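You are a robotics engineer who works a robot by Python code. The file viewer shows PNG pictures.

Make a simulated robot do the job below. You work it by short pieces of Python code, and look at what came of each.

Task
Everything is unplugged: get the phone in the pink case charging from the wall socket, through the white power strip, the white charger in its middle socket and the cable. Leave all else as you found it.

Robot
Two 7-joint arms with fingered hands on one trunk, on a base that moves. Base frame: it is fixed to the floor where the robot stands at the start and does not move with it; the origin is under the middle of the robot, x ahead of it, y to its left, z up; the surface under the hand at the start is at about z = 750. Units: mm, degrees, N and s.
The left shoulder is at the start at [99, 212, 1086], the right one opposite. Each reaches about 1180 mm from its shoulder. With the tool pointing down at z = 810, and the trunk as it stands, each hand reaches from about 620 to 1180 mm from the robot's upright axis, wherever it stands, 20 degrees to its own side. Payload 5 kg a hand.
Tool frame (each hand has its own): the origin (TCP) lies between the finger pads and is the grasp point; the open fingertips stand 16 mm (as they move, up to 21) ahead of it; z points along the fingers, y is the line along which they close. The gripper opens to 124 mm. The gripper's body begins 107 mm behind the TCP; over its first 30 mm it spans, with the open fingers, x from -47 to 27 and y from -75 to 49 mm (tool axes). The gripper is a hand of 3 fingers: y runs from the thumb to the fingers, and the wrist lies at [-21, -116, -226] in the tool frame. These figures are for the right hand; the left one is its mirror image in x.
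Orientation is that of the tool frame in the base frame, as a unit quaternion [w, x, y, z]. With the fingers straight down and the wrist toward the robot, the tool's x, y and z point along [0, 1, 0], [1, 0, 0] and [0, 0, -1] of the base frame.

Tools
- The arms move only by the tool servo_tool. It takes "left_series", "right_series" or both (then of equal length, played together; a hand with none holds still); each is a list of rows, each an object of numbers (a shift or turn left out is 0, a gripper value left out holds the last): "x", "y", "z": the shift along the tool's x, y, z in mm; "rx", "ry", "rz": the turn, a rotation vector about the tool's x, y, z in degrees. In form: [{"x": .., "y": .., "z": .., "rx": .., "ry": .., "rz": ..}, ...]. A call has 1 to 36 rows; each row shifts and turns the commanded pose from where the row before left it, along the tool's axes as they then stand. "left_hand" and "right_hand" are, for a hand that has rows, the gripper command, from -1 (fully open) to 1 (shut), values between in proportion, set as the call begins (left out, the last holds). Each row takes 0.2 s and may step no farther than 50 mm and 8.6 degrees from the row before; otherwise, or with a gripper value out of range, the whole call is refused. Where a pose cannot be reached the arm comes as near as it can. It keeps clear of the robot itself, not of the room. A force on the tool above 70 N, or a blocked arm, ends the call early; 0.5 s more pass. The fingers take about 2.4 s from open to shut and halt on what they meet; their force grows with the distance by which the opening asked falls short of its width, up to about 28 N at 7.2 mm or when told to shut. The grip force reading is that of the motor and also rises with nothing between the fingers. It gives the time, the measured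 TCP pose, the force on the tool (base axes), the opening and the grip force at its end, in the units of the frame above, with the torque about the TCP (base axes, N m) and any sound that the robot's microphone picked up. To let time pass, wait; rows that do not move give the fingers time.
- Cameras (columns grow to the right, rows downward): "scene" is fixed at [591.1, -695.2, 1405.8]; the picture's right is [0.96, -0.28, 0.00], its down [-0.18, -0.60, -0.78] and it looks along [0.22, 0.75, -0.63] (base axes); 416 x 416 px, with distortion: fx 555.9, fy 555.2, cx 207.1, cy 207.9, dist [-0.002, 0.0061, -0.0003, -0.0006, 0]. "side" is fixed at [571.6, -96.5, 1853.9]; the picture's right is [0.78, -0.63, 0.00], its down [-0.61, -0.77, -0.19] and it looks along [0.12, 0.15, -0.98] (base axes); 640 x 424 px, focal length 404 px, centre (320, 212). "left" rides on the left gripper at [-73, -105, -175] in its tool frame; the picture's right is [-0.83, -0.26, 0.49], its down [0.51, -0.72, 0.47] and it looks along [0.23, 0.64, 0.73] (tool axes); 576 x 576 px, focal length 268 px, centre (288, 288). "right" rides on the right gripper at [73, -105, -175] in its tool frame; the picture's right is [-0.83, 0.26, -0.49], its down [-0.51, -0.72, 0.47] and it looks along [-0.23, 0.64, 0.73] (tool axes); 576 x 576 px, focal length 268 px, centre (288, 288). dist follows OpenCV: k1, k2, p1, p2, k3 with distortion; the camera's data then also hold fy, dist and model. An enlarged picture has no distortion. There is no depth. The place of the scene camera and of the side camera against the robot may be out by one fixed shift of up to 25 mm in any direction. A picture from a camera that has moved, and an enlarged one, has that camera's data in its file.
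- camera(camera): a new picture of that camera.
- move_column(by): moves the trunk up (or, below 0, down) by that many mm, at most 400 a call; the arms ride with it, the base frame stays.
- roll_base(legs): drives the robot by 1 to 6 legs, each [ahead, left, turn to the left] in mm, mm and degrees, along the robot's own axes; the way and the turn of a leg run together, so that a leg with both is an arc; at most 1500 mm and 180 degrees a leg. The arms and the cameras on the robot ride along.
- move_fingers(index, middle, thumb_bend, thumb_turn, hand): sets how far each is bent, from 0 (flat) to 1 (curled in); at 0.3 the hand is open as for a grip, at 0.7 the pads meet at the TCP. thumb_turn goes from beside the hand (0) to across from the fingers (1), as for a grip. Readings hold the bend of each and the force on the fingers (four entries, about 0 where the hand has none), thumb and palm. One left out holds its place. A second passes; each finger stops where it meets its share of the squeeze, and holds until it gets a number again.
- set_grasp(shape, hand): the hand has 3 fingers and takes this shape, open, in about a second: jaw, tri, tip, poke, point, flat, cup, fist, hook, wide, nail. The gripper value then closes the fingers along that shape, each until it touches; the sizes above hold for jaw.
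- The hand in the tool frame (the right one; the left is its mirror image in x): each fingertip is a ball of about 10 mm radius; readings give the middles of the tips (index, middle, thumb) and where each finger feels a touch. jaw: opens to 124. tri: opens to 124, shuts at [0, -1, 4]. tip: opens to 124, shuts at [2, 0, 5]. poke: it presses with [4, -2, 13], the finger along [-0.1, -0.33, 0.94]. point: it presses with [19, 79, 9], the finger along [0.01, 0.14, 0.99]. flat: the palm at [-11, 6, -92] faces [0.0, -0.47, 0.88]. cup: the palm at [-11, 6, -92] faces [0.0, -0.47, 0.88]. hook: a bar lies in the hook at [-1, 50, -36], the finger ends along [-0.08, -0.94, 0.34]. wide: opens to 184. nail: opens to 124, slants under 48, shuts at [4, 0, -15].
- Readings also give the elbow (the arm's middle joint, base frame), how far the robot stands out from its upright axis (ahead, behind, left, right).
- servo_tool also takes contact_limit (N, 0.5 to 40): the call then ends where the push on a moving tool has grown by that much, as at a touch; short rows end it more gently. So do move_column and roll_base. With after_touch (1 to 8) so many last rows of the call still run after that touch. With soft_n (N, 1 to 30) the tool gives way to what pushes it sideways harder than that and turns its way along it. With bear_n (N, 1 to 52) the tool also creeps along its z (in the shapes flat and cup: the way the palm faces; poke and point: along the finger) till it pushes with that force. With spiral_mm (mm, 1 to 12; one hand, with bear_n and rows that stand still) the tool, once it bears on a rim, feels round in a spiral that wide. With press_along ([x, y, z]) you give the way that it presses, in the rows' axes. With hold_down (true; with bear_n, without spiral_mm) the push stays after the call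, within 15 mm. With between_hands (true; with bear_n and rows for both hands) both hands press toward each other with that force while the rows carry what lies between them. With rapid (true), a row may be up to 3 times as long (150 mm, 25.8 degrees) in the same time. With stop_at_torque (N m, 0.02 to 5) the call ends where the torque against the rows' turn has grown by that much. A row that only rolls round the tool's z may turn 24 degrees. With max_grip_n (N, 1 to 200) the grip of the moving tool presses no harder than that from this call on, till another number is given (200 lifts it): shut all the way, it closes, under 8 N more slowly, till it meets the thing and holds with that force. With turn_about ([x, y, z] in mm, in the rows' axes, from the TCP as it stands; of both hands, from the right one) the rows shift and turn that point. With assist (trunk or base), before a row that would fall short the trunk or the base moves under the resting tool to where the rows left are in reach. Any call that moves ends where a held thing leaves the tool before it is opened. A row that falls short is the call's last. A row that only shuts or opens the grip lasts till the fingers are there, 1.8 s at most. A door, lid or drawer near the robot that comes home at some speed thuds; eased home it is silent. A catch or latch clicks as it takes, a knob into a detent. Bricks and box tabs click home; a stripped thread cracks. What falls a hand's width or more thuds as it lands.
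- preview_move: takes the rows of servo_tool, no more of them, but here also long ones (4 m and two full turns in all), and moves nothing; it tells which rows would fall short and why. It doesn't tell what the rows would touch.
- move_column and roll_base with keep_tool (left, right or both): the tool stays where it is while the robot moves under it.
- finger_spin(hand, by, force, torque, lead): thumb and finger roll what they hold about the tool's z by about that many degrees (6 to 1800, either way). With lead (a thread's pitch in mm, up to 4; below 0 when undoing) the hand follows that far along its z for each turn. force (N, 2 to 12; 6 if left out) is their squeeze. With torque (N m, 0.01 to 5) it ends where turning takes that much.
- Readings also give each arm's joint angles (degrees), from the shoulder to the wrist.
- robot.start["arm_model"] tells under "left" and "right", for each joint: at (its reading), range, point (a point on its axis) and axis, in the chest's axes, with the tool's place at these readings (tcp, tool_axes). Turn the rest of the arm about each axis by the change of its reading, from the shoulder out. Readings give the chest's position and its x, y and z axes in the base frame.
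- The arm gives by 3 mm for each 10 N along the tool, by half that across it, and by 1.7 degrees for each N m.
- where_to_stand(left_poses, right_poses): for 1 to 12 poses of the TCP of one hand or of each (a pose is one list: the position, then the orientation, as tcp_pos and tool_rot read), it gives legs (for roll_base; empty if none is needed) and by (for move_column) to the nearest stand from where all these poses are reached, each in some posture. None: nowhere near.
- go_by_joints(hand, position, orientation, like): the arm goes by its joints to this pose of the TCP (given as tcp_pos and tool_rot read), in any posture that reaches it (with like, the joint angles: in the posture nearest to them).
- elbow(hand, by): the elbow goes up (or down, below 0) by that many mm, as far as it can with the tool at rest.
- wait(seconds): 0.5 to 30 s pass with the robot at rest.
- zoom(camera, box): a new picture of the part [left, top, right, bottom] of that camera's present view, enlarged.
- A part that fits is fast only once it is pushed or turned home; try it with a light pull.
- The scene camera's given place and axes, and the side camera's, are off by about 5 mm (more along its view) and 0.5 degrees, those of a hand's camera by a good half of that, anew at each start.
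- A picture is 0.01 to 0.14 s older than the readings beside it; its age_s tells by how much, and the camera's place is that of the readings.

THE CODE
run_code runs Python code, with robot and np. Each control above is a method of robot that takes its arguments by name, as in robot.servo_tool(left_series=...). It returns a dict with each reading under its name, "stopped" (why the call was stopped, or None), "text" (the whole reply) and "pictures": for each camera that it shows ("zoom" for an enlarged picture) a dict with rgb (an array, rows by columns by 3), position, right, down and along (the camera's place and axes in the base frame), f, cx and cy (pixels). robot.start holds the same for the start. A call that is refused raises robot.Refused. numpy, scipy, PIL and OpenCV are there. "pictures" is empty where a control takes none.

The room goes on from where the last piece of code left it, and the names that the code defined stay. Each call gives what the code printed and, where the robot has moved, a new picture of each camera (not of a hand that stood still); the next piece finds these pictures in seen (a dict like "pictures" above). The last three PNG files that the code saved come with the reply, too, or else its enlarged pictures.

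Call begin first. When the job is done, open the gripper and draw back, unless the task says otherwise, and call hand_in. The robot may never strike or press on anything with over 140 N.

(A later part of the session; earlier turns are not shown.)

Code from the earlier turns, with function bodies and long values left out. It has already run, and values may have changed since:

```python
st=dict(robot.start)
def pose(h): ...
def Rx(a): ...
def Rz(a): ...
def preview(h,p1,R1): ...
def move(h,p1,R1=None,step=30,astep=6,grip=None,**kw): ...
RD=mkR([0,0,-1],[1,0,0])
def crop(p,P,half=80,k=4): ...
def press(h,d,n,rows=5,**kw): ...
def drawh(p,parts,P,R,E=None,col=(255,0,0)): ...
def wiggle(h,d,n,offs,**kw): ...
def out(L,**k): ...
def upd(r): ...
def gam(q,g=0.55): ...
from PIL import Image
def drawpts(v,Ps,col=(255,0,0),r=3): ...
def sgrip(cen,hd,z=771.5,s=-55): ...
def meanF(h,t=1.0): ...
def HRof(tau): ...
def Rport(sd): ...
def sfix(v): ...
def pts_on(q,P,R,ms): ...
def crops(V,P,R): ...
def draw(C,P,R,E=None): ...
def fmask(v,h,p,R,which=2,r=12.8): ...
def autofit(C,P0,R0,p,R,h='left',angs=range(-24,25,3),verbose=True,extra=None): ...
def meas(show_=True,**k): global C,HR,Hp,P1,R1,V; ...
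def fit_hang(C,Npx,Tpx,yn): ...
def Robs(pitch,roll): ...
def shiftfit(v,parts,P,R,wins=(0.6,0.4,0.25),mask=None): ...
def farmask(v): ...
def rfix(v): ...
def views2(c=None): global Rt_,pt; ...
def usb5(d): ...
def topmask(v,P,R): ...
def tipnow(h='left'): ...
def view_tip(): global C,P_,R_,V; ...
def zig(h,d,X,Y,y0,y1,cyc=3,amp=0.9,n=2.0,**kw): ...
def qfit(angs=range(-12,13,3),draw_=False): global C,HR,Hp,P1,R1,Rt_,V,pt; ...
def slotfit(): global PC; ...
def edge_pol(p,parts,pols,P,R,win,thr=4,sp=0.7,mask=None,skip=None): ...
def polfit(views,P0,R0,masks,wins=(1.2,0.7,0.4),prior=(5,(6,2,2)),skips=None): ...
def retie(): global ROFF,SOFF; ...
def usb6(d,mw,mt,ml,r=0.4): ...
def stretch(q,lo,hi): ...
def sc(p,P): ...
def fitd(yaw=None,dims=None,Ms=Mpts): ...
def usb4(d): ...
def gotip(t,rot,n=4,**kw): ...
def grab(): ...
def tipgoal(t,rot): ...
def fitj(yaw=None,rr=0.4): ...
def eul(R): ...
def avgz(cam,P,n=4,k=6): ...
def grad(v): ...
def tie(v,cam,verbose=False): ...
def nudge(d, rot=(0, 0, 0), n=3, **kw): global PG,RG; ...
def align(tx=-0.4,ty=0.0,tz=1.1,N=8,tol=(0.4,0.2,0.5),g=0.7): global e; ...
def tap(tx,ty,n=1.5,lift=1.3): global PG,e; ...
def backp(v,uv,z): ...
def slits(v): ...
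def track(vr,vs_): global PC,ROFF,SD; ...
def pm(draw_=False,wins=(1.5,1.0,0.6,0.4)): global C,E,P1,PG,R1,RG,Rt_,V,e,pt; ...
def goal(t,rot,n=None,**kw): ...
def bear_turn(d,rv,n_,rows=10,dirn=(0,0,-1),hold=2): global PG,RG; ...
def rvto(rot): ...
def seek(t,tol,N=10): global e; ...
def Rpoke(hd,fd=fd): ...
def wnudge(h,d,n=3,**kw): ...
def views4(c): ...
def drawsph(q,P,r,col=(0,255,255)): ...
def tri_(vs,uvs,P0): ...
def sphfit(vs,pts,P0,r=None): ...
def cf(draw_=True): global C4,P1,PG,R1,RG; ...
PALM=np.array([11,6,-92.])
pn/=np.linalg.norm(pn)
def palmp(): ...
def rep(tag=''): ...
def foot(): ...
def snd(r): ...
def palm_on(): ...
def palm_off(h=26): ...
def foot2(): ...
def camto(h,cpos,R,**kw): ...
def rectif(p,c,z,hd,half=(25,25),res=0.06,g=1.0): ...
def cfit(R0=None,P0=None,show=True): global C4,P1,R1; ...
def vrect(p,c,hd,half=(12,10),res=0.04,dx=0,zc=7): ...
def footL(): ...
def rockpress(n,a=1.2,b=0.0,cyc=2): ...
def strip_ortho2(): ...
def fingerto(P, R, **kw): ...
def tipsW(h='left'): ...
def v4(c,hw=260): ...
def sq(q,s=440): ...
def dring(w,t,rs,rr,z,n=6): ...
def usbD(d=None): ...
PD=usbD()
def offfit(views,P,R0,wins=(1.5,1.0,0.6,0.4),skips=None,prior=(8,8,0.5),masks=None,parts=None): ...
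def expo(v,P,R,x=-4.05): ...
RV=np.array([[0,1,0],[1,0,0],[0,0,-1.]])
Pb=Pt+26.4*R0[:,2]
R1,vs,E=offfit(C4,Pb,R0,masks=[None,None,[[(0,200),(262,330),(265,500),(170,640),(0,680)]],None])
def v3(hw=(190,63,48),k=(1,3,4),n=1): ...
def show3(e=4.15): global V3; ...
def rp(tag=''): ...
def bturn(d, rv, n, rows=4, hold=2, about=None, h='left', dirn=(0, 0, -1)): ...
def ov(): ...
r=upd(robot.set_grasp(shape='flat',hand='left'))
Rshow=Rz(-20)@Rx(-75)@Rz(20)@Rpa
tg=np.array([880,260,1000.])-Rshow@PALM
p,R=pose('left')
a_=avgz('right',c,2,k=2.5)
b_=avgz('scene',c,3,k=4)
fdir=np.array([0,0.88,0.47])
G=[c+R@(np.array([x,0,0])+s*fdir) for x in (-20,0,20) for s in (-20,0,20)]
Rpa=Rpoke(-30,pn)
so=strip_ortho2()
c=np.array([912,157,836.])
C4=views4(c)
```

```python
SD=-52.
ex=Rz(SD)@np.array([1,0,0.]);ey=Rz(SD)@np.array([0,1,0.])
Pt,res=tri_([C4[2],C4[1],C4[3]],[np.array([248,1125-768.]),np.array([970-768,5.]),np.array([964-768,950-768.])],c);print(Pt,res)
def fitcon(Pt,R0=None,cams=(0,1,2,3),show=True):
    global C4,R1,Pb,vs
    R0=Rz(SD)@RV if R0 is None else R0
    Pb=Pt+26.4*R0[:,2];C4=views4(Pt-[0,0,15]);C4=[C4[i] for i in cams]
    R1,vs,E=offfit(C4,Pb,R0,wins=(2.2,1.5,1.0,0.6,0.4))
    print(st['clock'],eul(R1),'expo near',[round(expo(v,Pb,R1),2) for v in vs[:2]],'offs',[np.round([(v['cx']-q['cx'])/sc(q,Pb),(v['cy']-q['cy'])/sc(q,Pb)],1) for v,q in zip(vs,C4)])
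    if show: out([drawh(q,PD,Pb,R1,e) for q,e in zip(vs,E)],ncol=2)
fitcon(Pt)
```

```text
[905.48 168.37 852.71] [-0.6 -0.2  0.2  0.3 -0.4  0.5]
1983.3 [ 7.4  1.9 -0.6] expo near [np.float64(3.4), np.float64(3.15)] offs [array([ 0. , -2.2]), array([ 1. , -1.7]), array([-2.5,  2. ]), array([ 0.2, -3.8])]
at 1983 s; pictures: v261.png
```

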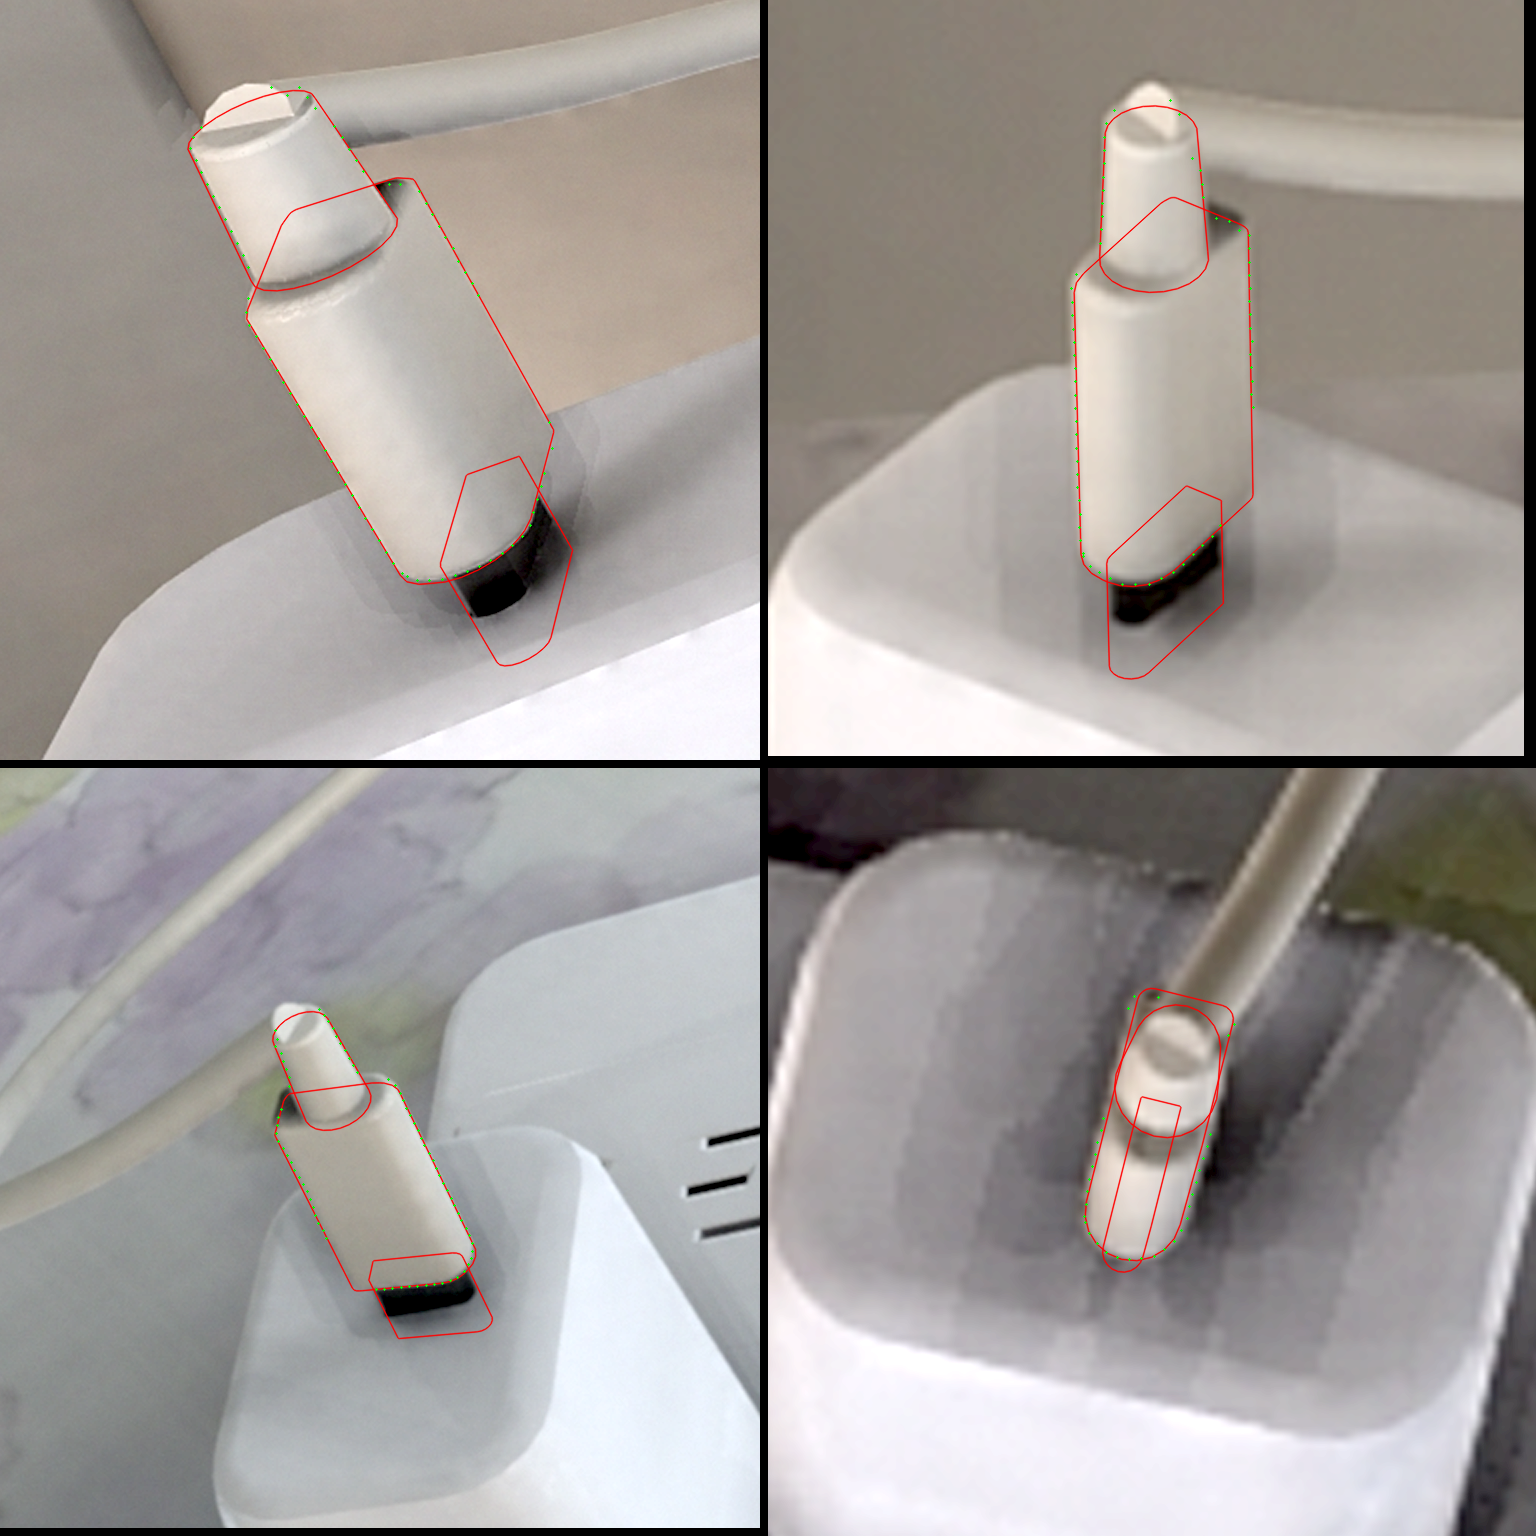

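```python
TOP=Pt.copy();U_=Rpa[:,0];V_=Rpa@fdir/np.linalg.norm(fdir);print(U_,V_)
move('left',TOP+[0,0,60]-Rpa@PALM,Rpa,step=20)
move('left',TOP+[0,0,12]-Rpa@PALM,Rpa,step=6,contact_limit=2)
F0=meanF('left',1.5);print(F0)
PROBE=[]
def probe(u,v):
    move('left',TOP+[0,0,6]-u*U_-v*V_-Rpa@PALM,Rpa,step=6)
    r=robot.servo_tool(left_series=[dict(zip('xyz',map(float,Rpa.T@np.array([0,0,-1.5]))))]*14,contact_limit=1.2);upd(r)
    zs=[]
    if r['stopped']:
        for i in range(2):
            press('left',(0,0,-1),3,rows=4);zs.append(palmp())
    else: zs=[palmp()]
    z=np.mean(zs,0);F=np.array(st['left_mean force'])-F0
    d=TOP-z;PROBE.append((d@U_,d@V_,d[2],F@U_,F@V_,F[2]))
    print((u,v),np.round(PROBE[-1],1),st['left_finger forces'][4:],bool(r['stopped']))
    wnudge('left',[0,0,TOP[2]+6-palmp()[2]],4)
for u in (0,6,12,-6): probe(u,0)
for v in (10,20,-10,-20): probe(6,v)
```

```text
[ 0.5   0.87 -0.  ] [ 0.87 -0.5  -0.  ]
[ 0.   -0.14  0.24]
(0, 0) [ 1.  -0.5  7.1  0.2  0.   2.7] [0.0, 0.7] True
(6, 0) [ 4.9 -1.3  5.6  0.3  0.1  2.4] [0.0, 0.5] True
(12, 0) [13.2  0.7  6.4  0.5  0.1  2.6] [0.0, 0.8] True
(-6, 0) [-4.2  1.7  7.4  0.3  0.2  2.5] [0.0, 0.9] True
(6, 10) [ 6.6 10.8  3.2  0.1  0.3  3. ] [0.1, 1.0] True
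(6, 20) [ 6.4 19.3  5.2  0.5  0.5  2.5] [0.1, 0.3] True
(6, -10) [  5.5 -10.5   6.5   0.3   0.2   2.5] [0.1, 0.6] True
(6, -20) [  5.1 -20.4   6.3   0.2   0.1   2.5] [0.1, 0.5] True
at 2043 s; pictures: scene, left, side
```

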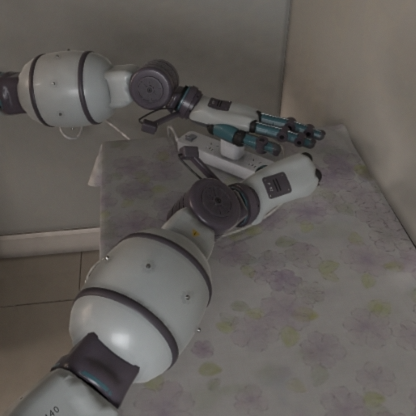

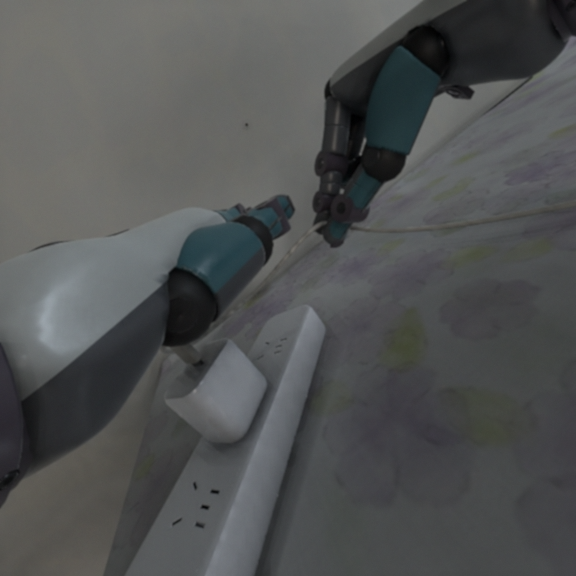

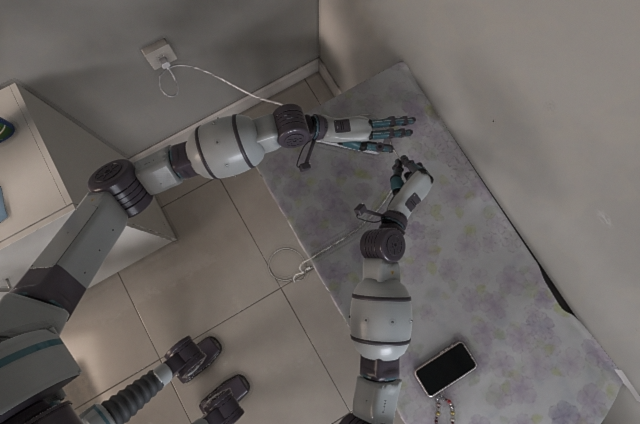

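```python
PORT=TOP+30.3*R1[:,2];print(PORT)
def palm_at(u,v,top):
    move('left',top+[0,0,6]-u*U_-v*V_-Rpa@PALM,Rpa,step=6)
    r=upd(robot.servo_tool(left_series=[dict(zip('xyz',map(float,Rpa.T@np.array([0,0,-1.5]))))]*14,contact_limit=1.2))
    press('left',(0,0,-1),3,rows=4);rep('3')
def under():
    c=PORT+[0,0,4]
    return [gam(crop(avgz('left',c,2),c,280,1),0.6),gam(crop(avgz('right',c,1),c,280,1),0.6),gam(crop(avgz('scene',c,3),c,140,2),0.6)]
palm_at(6,-20,TOP)
press('left',(0,0,-1),8,rows=6);rep('8');a_=under()
d=3.7*ey-0.9*ex
wiggle('left',(0,0,-1),8,[d*s for s in np.r_[np.linspace(0.1,1,10),1,1,1]]);rep('drag')
meanF('left',1);rep()
out(a_+under(),ncol=3)
```

```text
[907.95 171.52 822.67]
3 2046.6 [918.9 151.8 847. ] [-0.1  0.   1.8] [0.1, 0.1, 0.1, 0.0, 0.0, 0.4] [0.13, 0.13, -0.03] []
8 2048.0 [919.  151.9 844. ] [-0.3  0.3  5.1] [0.0, 0.0, 0.0, 0.0, 0.1, 3.8] [0.33, 0.36, 0.0] []
drag 2050.8 [920.7 154.9 843.7] [-0.1 -0.3  8. ] [0.1, 0.0, 0.0, 0.1, 0.1, 4.7] [0.46, 0.32, 0.07] []
 2051.8 [920.7 155.  843.7] [-0.3 -0.7  7.7] [0.0, 0.0, 0.1, 0.0, 0.1, 4.8] [0.43, 0.32, 0.05] []
at 2052 s; pictures: scene, left, side, v262.png
```

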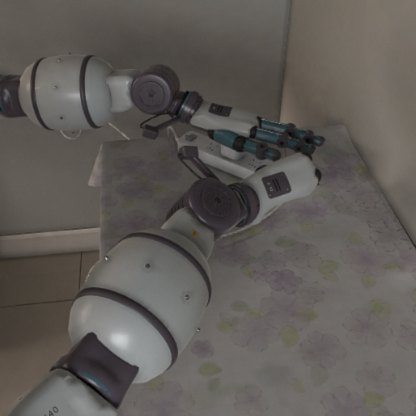

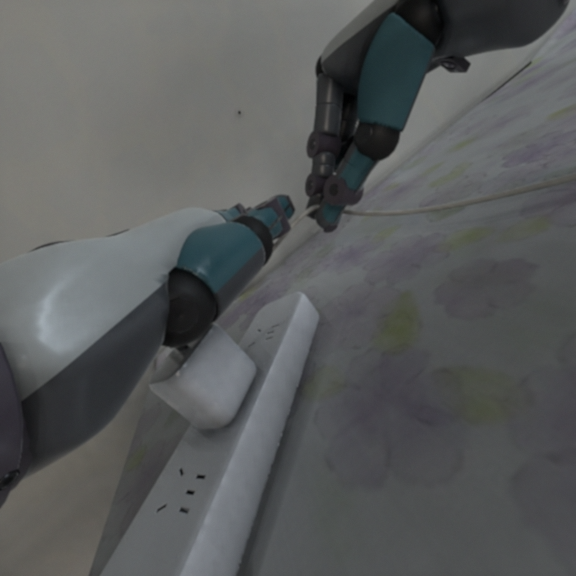

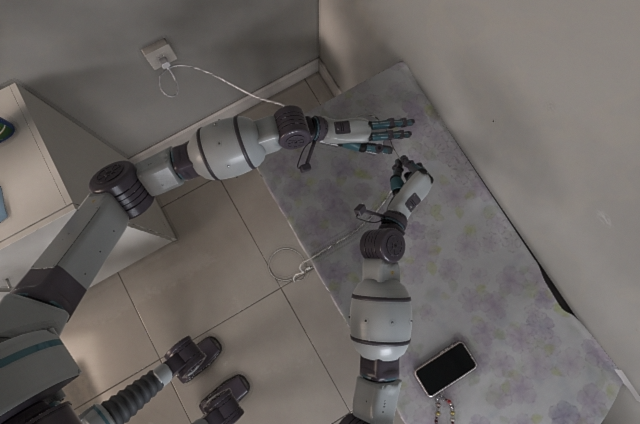

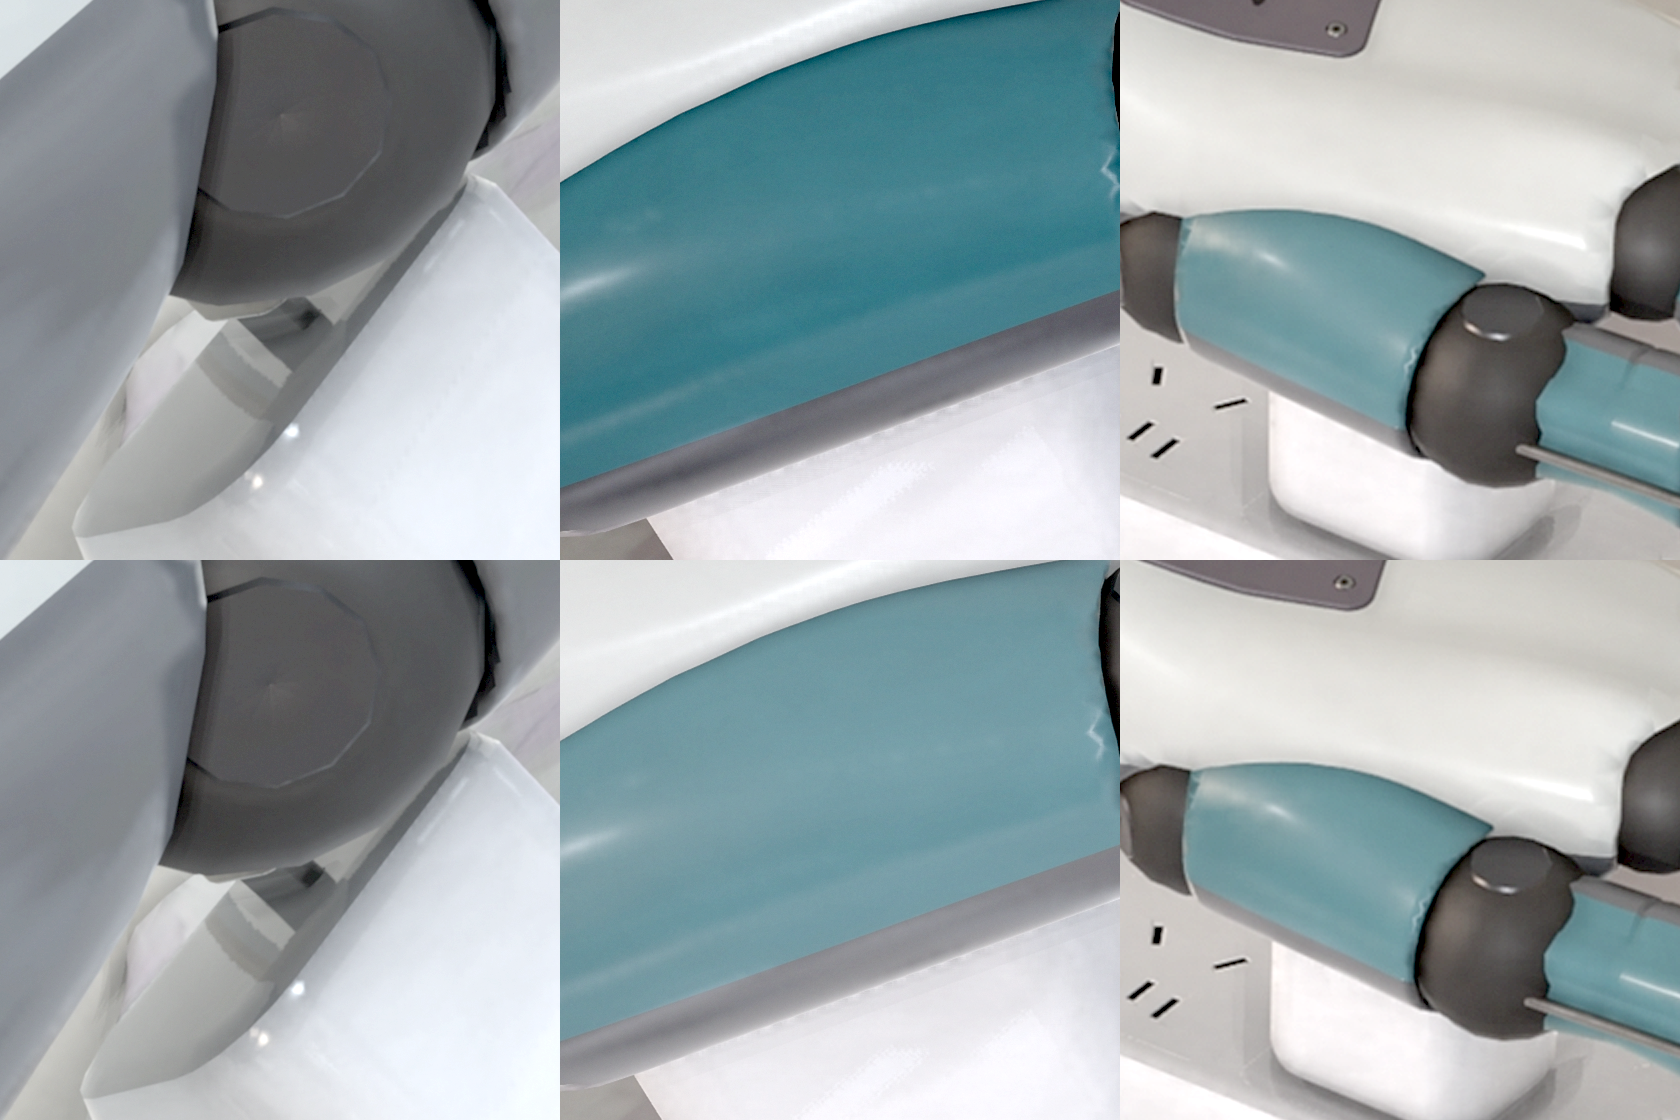

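```python
def und2():
    c=PORT+[0,0,3]
    return [gam(crop(avgz('left',c,2),c+[0,0,-2],110,2),0.6),gam(crop(avgz('scene',c+[0,0,-30],3),c+[0,0,-30],110,2),0.7)]
L=und2()
for n in (14,20,26):
    press('left',(0,0,-1),n,rows=7);rep(str(n));Fl=Rz(-SD)@(np.array(st['left_ft_force'])-F0)
    L+=und2()
    if np.hypot(*Fl[:2])>2.8: print('side',Fl);break
out(L[0::2]+L[1::2],ncol=len(L)//2)
```

```text
14 2053.4 [921.4 155.1 843.5] [-0.4 -0.8 12.1] [0.0, 0.0, 0.1, 0.0, 0.1, 9.9] [0.74, 0.52, 0.04] []
20 2055.0 [922.1 154.2 841.9] [-0.8 -1.1 18.1] [0.0, 0.0, 0.0, 0.0, 0.0, 15.6] [0.98, 0.73, 0.06] []
26 2056.6 [923.  153.7 841.6] [-0.9 -1.5 23.9] [0.0, 0.0, 0.1, 0.1, 0.0, 20.9] [1.24, 0.95, 0.09] []
at 2057 s; pictures: scene, left, side, v263.png
```

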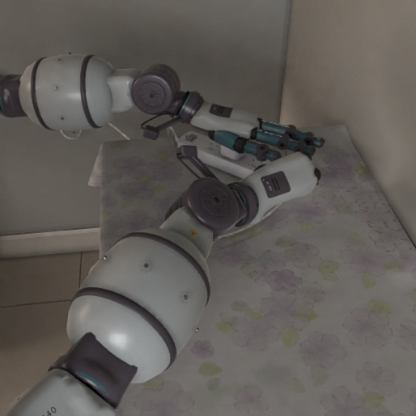

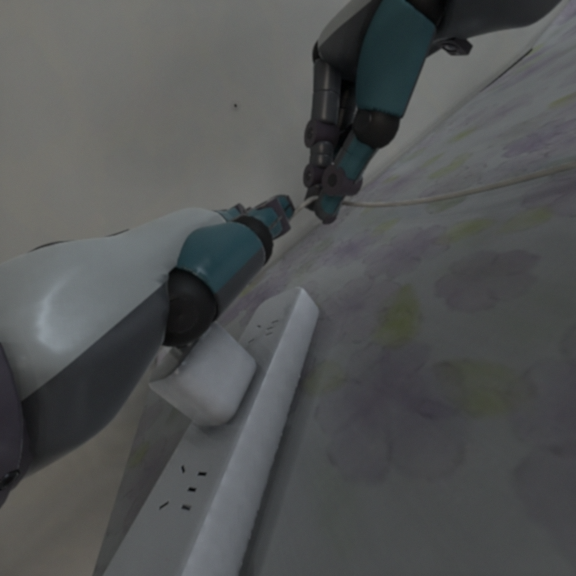

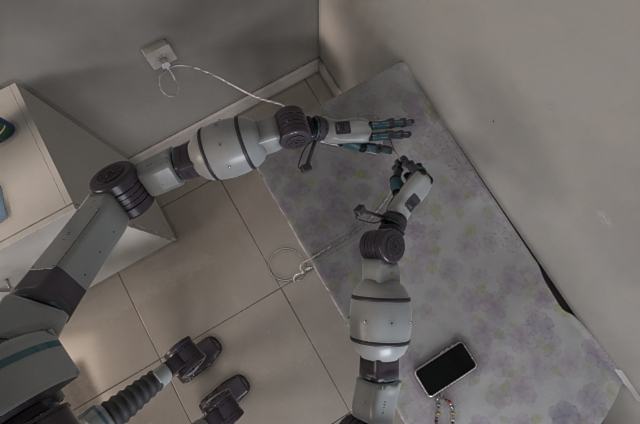

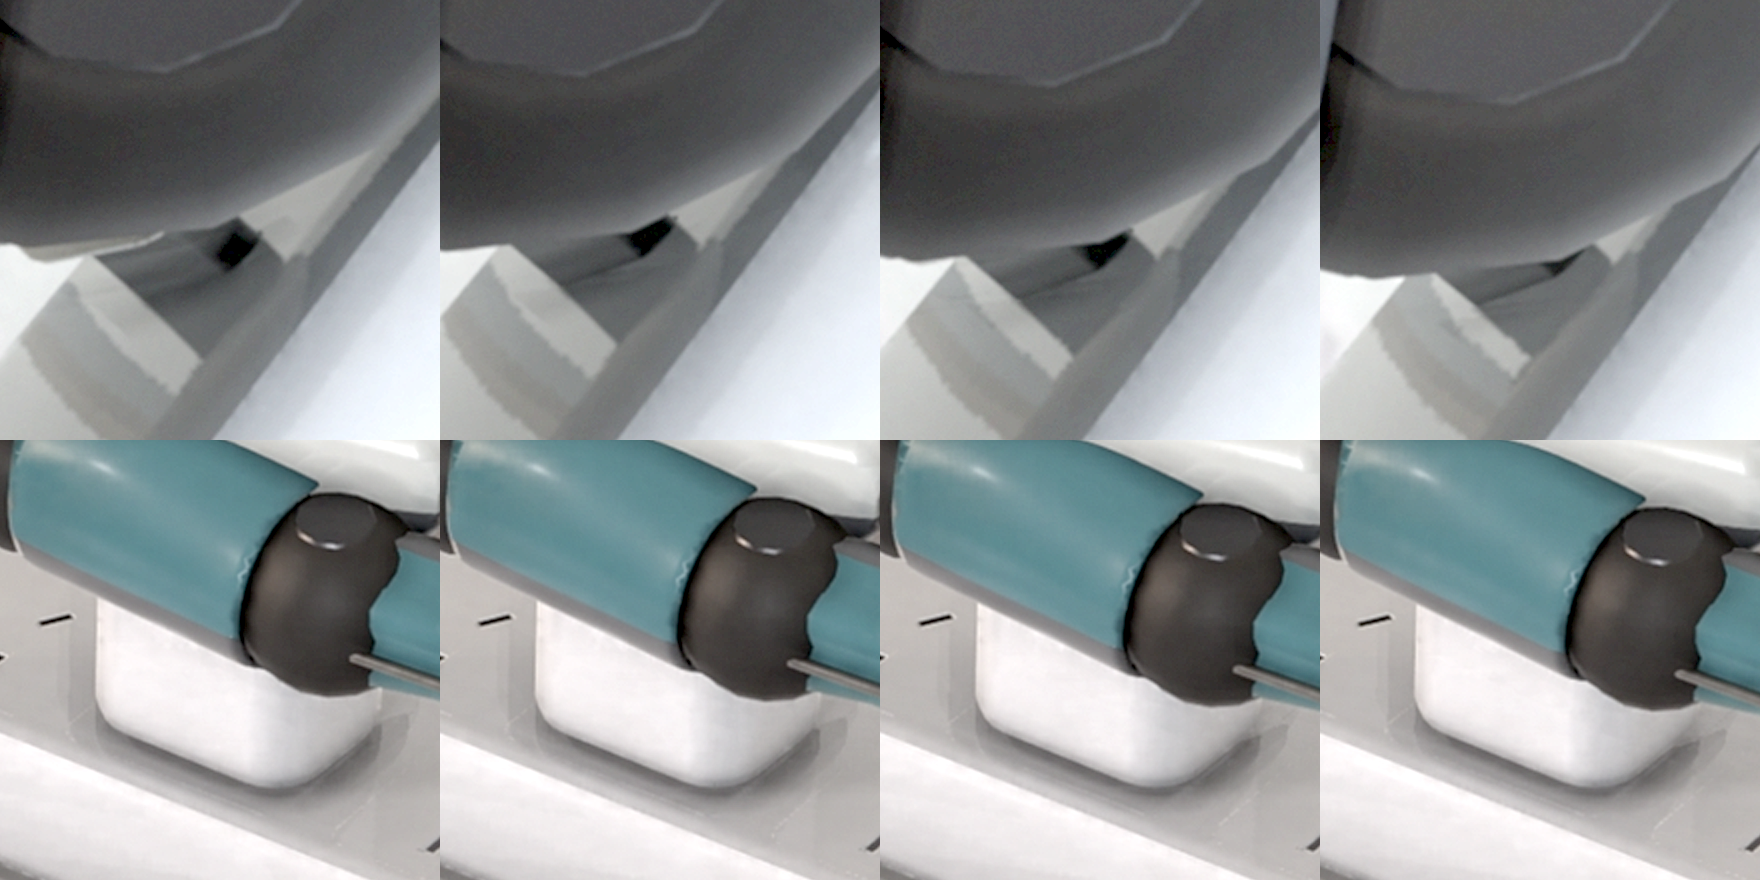

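```python
REFP=np.array([920.7,155.0,0])
def rq(tag=''):
    d=(palmp()-REFP)@Rz(SD);print(tag,st['clock'],d.round(1),(Rz(-SD)@(np.array(st['left_mean force'])-F0)).round(1),st['left_finger forces'][4:])
for i in range(3):
    d=-0.8*ex-0.35*ey
    wiggle('left',(0,0,-1),26,[d*s for s in (0.33,0.66,1,1,1,1,1)]);rq()
out(und2(),ncol=2)
```

```text
2058.2 [  1.    0.5 841.2] [-0.6 -1.2 25.4] [0.0, 21.1]
 2059.8 [ -1.    0.9 842.2] [-0.2 -0.9 25.6] [0.0, 21.3]
 2061.4 [ -1.5   1.1 842.2] [ 0.1 -0.9 25.8] [0.1, 21.2]
at 2061 s; pictures: scene, side, v264.png
```

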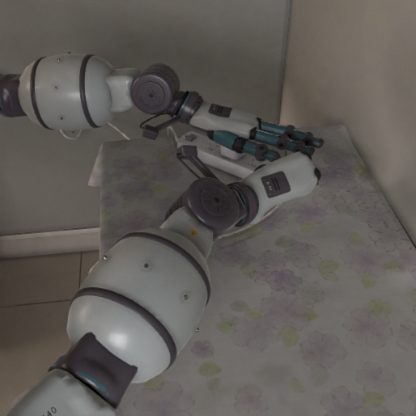

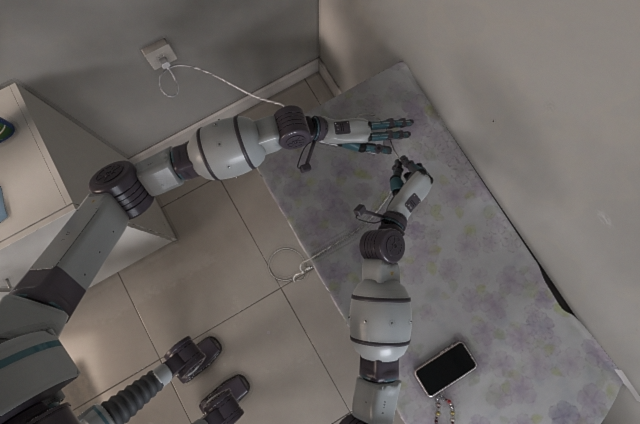

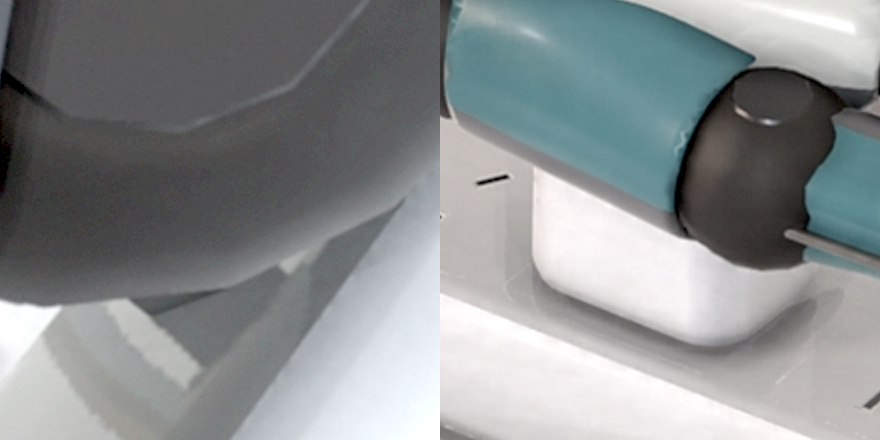

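```python
for i in range(2):
    d=-0.75*ey
    wiggle('left',(0,0,-1),26,[d*s for s in (0.33,0.66,1,1,1,1,1)]);rq()
L=und2()
d=-0.5*ex-0.2*ey
wiggle('left',(0,0,-1),32,[d*s for s in (0.33,0.66,1,1,1,1,1)]);rq('32')
press('left',(0,0,-1),32,rows=8);rq('32')
L+=und2()
out(L,ncol=4)
```

```text
2063.0 [  0.    0.4 841.7] [ 1.4  0.1 25.5] [0.1, 21.1]
 2064.6 [  0.7   0.5 842. ] [ 1.5 -0.2 25.7] [0.0, 21.1]
32 2066.2 [ -0.9  -2.1 840.9] [ 1.9  0.3 31.2] [0.0, 26.9]
32 2068.1 [ -1.   -2.3 840.9] [ 2.2 -0.4 31.8] [0.0, 26.9]
at 2068 s; pictures: scene, side, v265.png
```

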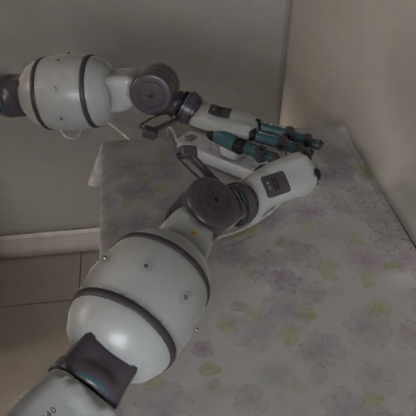

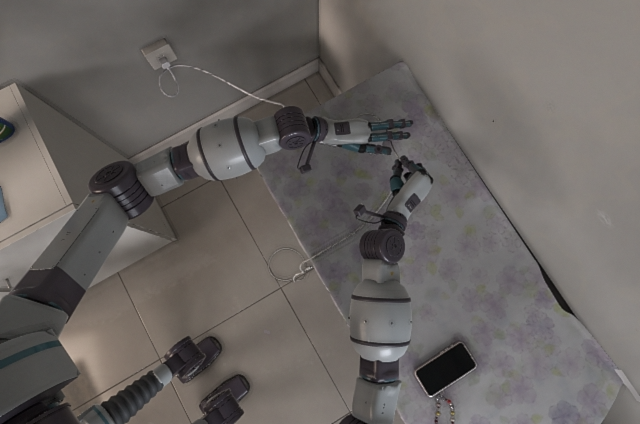

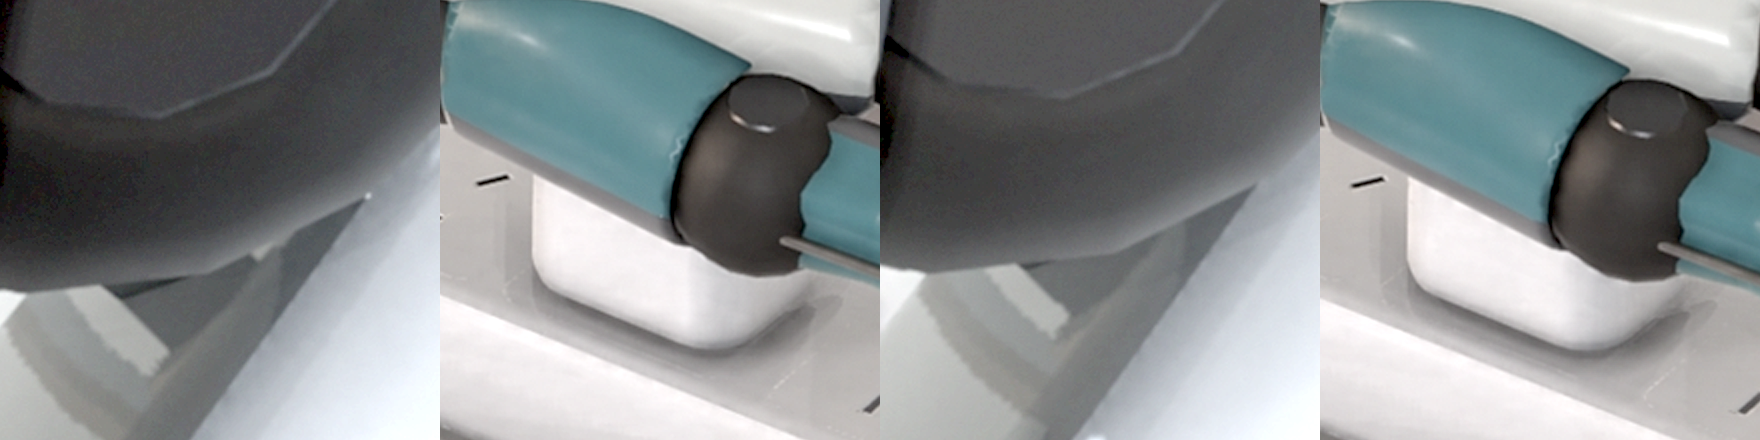

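```python
for i in range(2):
    d=0.55*ex
    wiggle('left',(0,0,-1),32,[d*s for s in (0.33,0.66,1,1,1,1,1)]);rq()
d=1.5*ex+0.6*ey
wiggle('left',(0,0,-1),12,[d*s for s in (0.33,0.66,1,1,1,1,1)]);rq('12')
press('left',(0,0,-1),3,rows=7);rq('3')
wnudge('left',[0,0,10],4);wnudge('left',[0,0,30],3);wnudge('left',[-25,35,50],3)
fitcon(PORT+[0,0,29.5])
```

```text
2069.6 [ -0.4  -2.4 840.8] [ 1.6 -0.8 31.8] [0.0, 27.0]
   >> ['heard: snap'] 2071.2
 2071.2 [ -0.2   0.4 836.8] [-1.2  0.4 29.9] [0.0, 26.4]
12 2073.1 [  0.5  -1.1 839.5] [-0.   1.  13.4] [0.0, 9.3]
3 2074.8 [ -0.9  -1.7 842.5] [0.8 1.1 5.7] [0.1, 1.6]
2078.0 [-3.2 -3.4 -3.7] expo near [np.float64(0.65), np.float64(6.65)] offs [array([-0.8,  2.8]), array([-1.9,  1.4]), array([ 1.7, -2.2]), array([-4. , -2.1])]
at 2078 s; pictures: scene, right, left, side, v266.png
```

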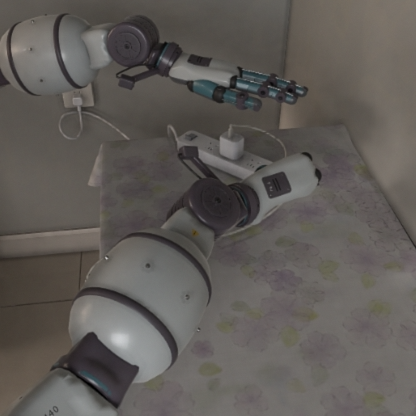

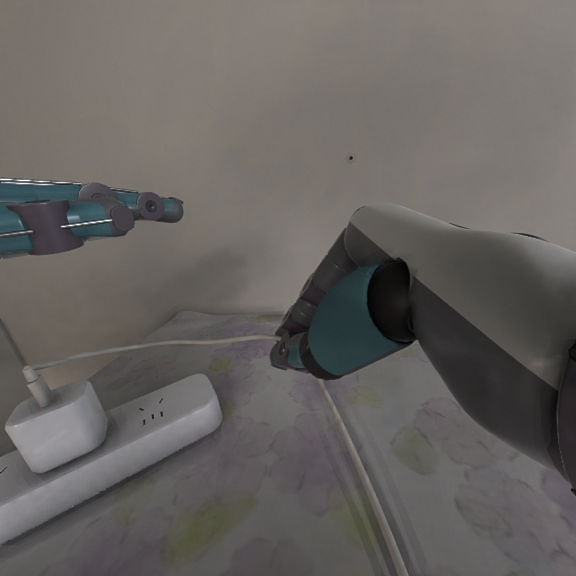

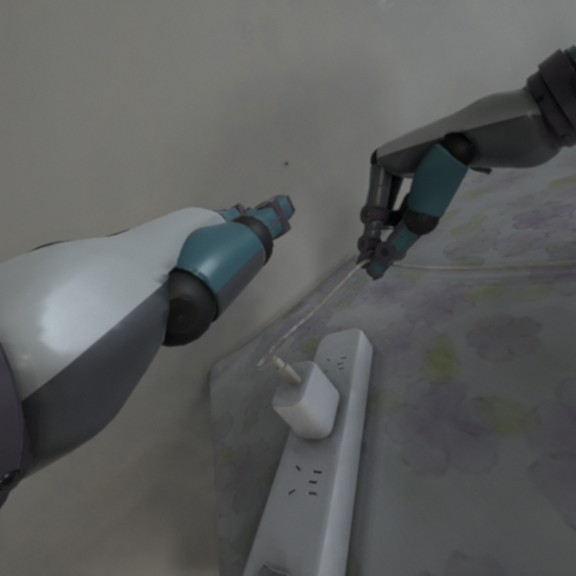

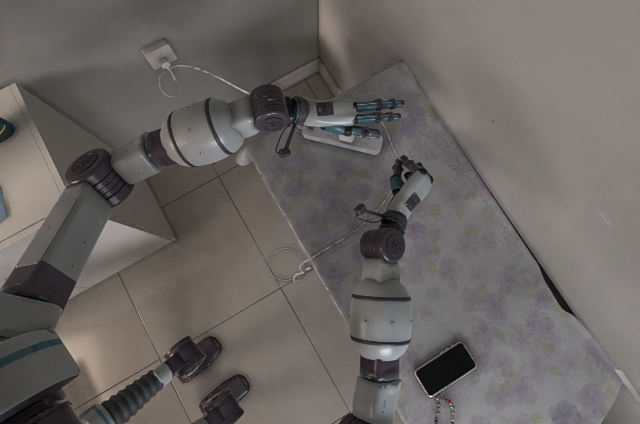

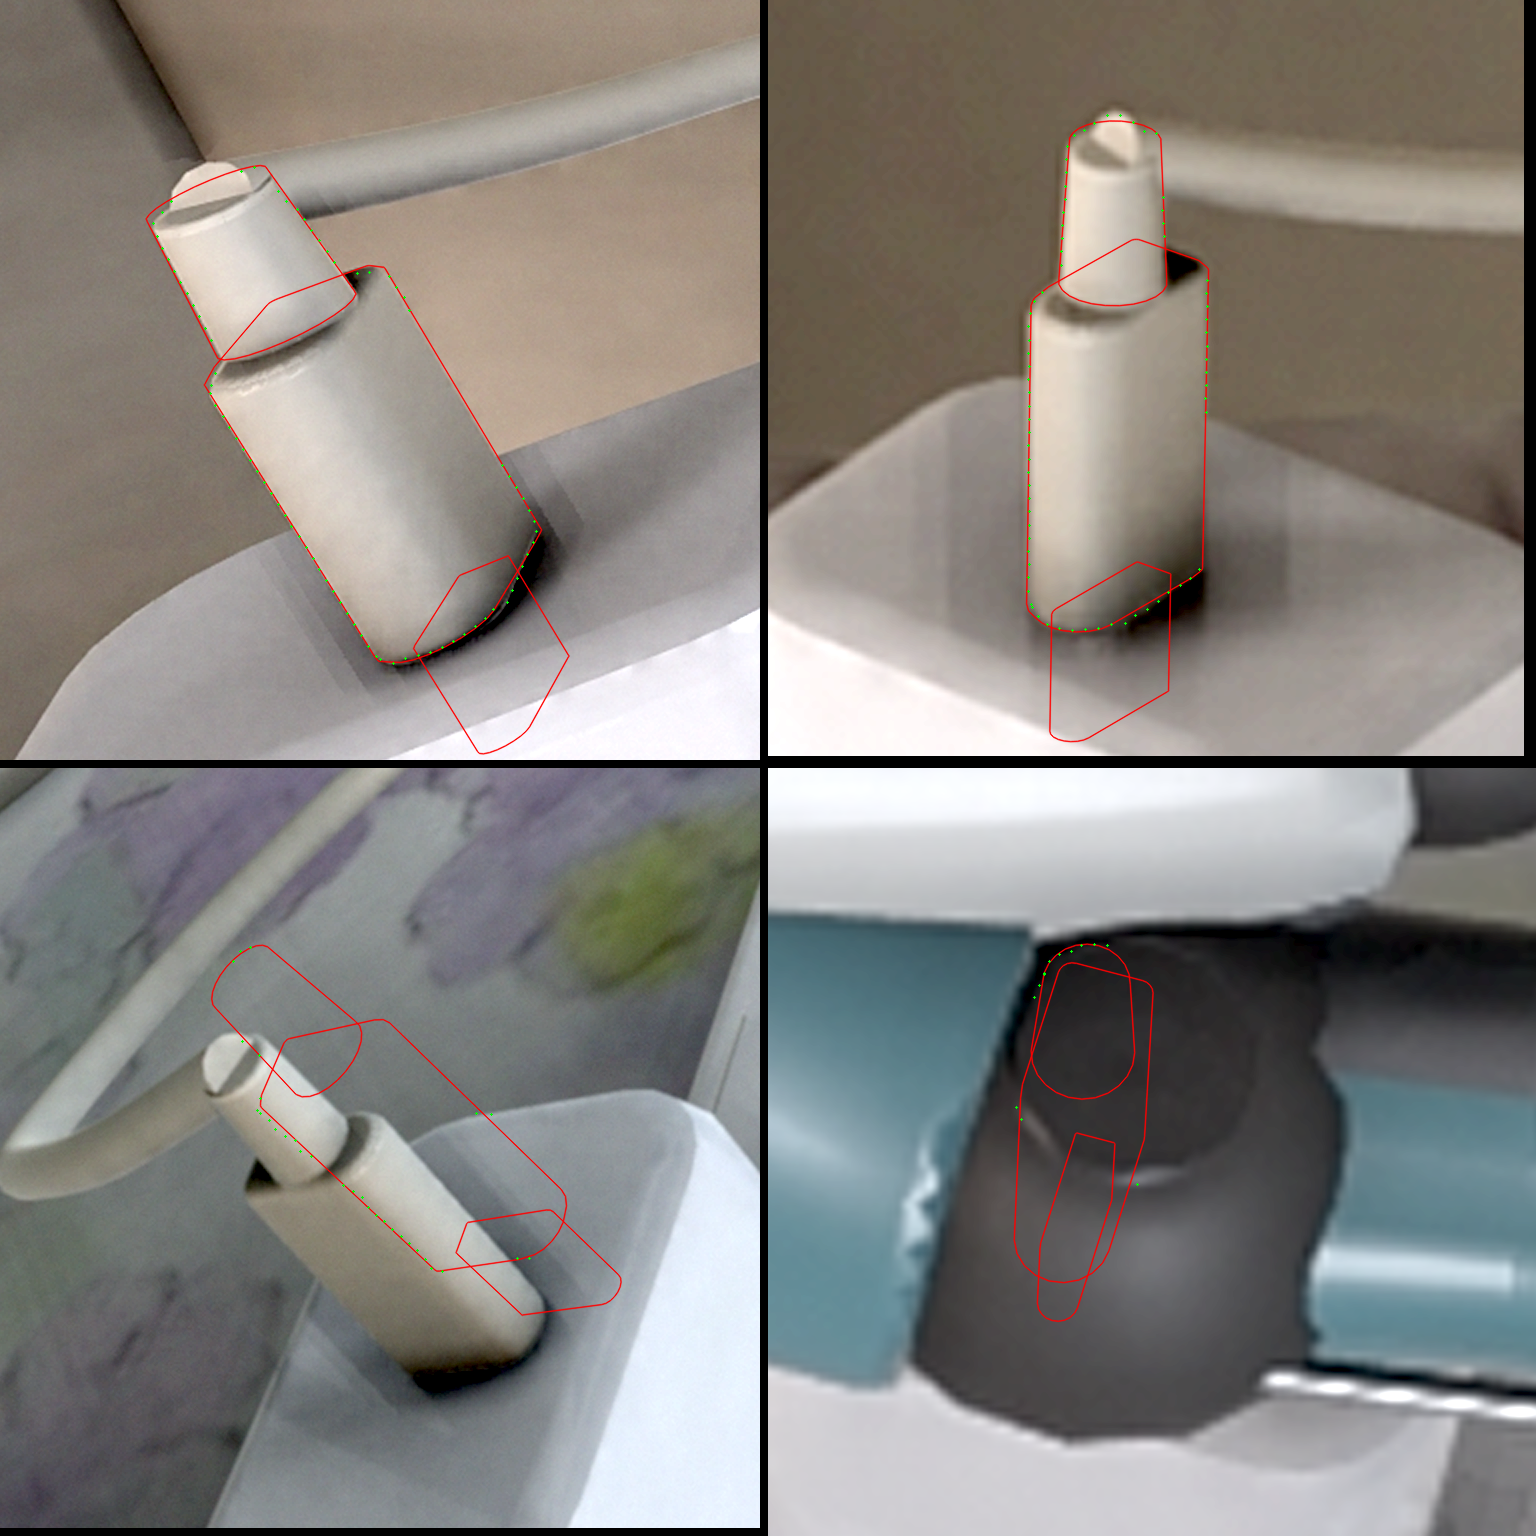

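```python
move('left',np.array([800,330,1000.]),Rz(-40)@RD,step=25,astep=6)
r=upd(robot.set_grasp(shape='jaw',hand='left'))
Image.fromarray(strip_ortho2()).save('r1.png')
cen=np.array([900,184.]);hd=-52
for dz in (110,0):
    pg,Rg=sgrip(cen,hd,z=773.5+dz);preview('left',pg,Rg)
print([ (j['range']) for j in robot.start['arm_model']['left']['joints']] if 'joints' in robot.start['arm_model']['left'] else robot.start['arm_model']['left'].keys())
```

```text
dict_keys(['at', 'range', 'point', 'axis', 'slides', 'tcp', 'tool_axes'])
at 2081 s; pictures: scene, left, side, r1.png
```

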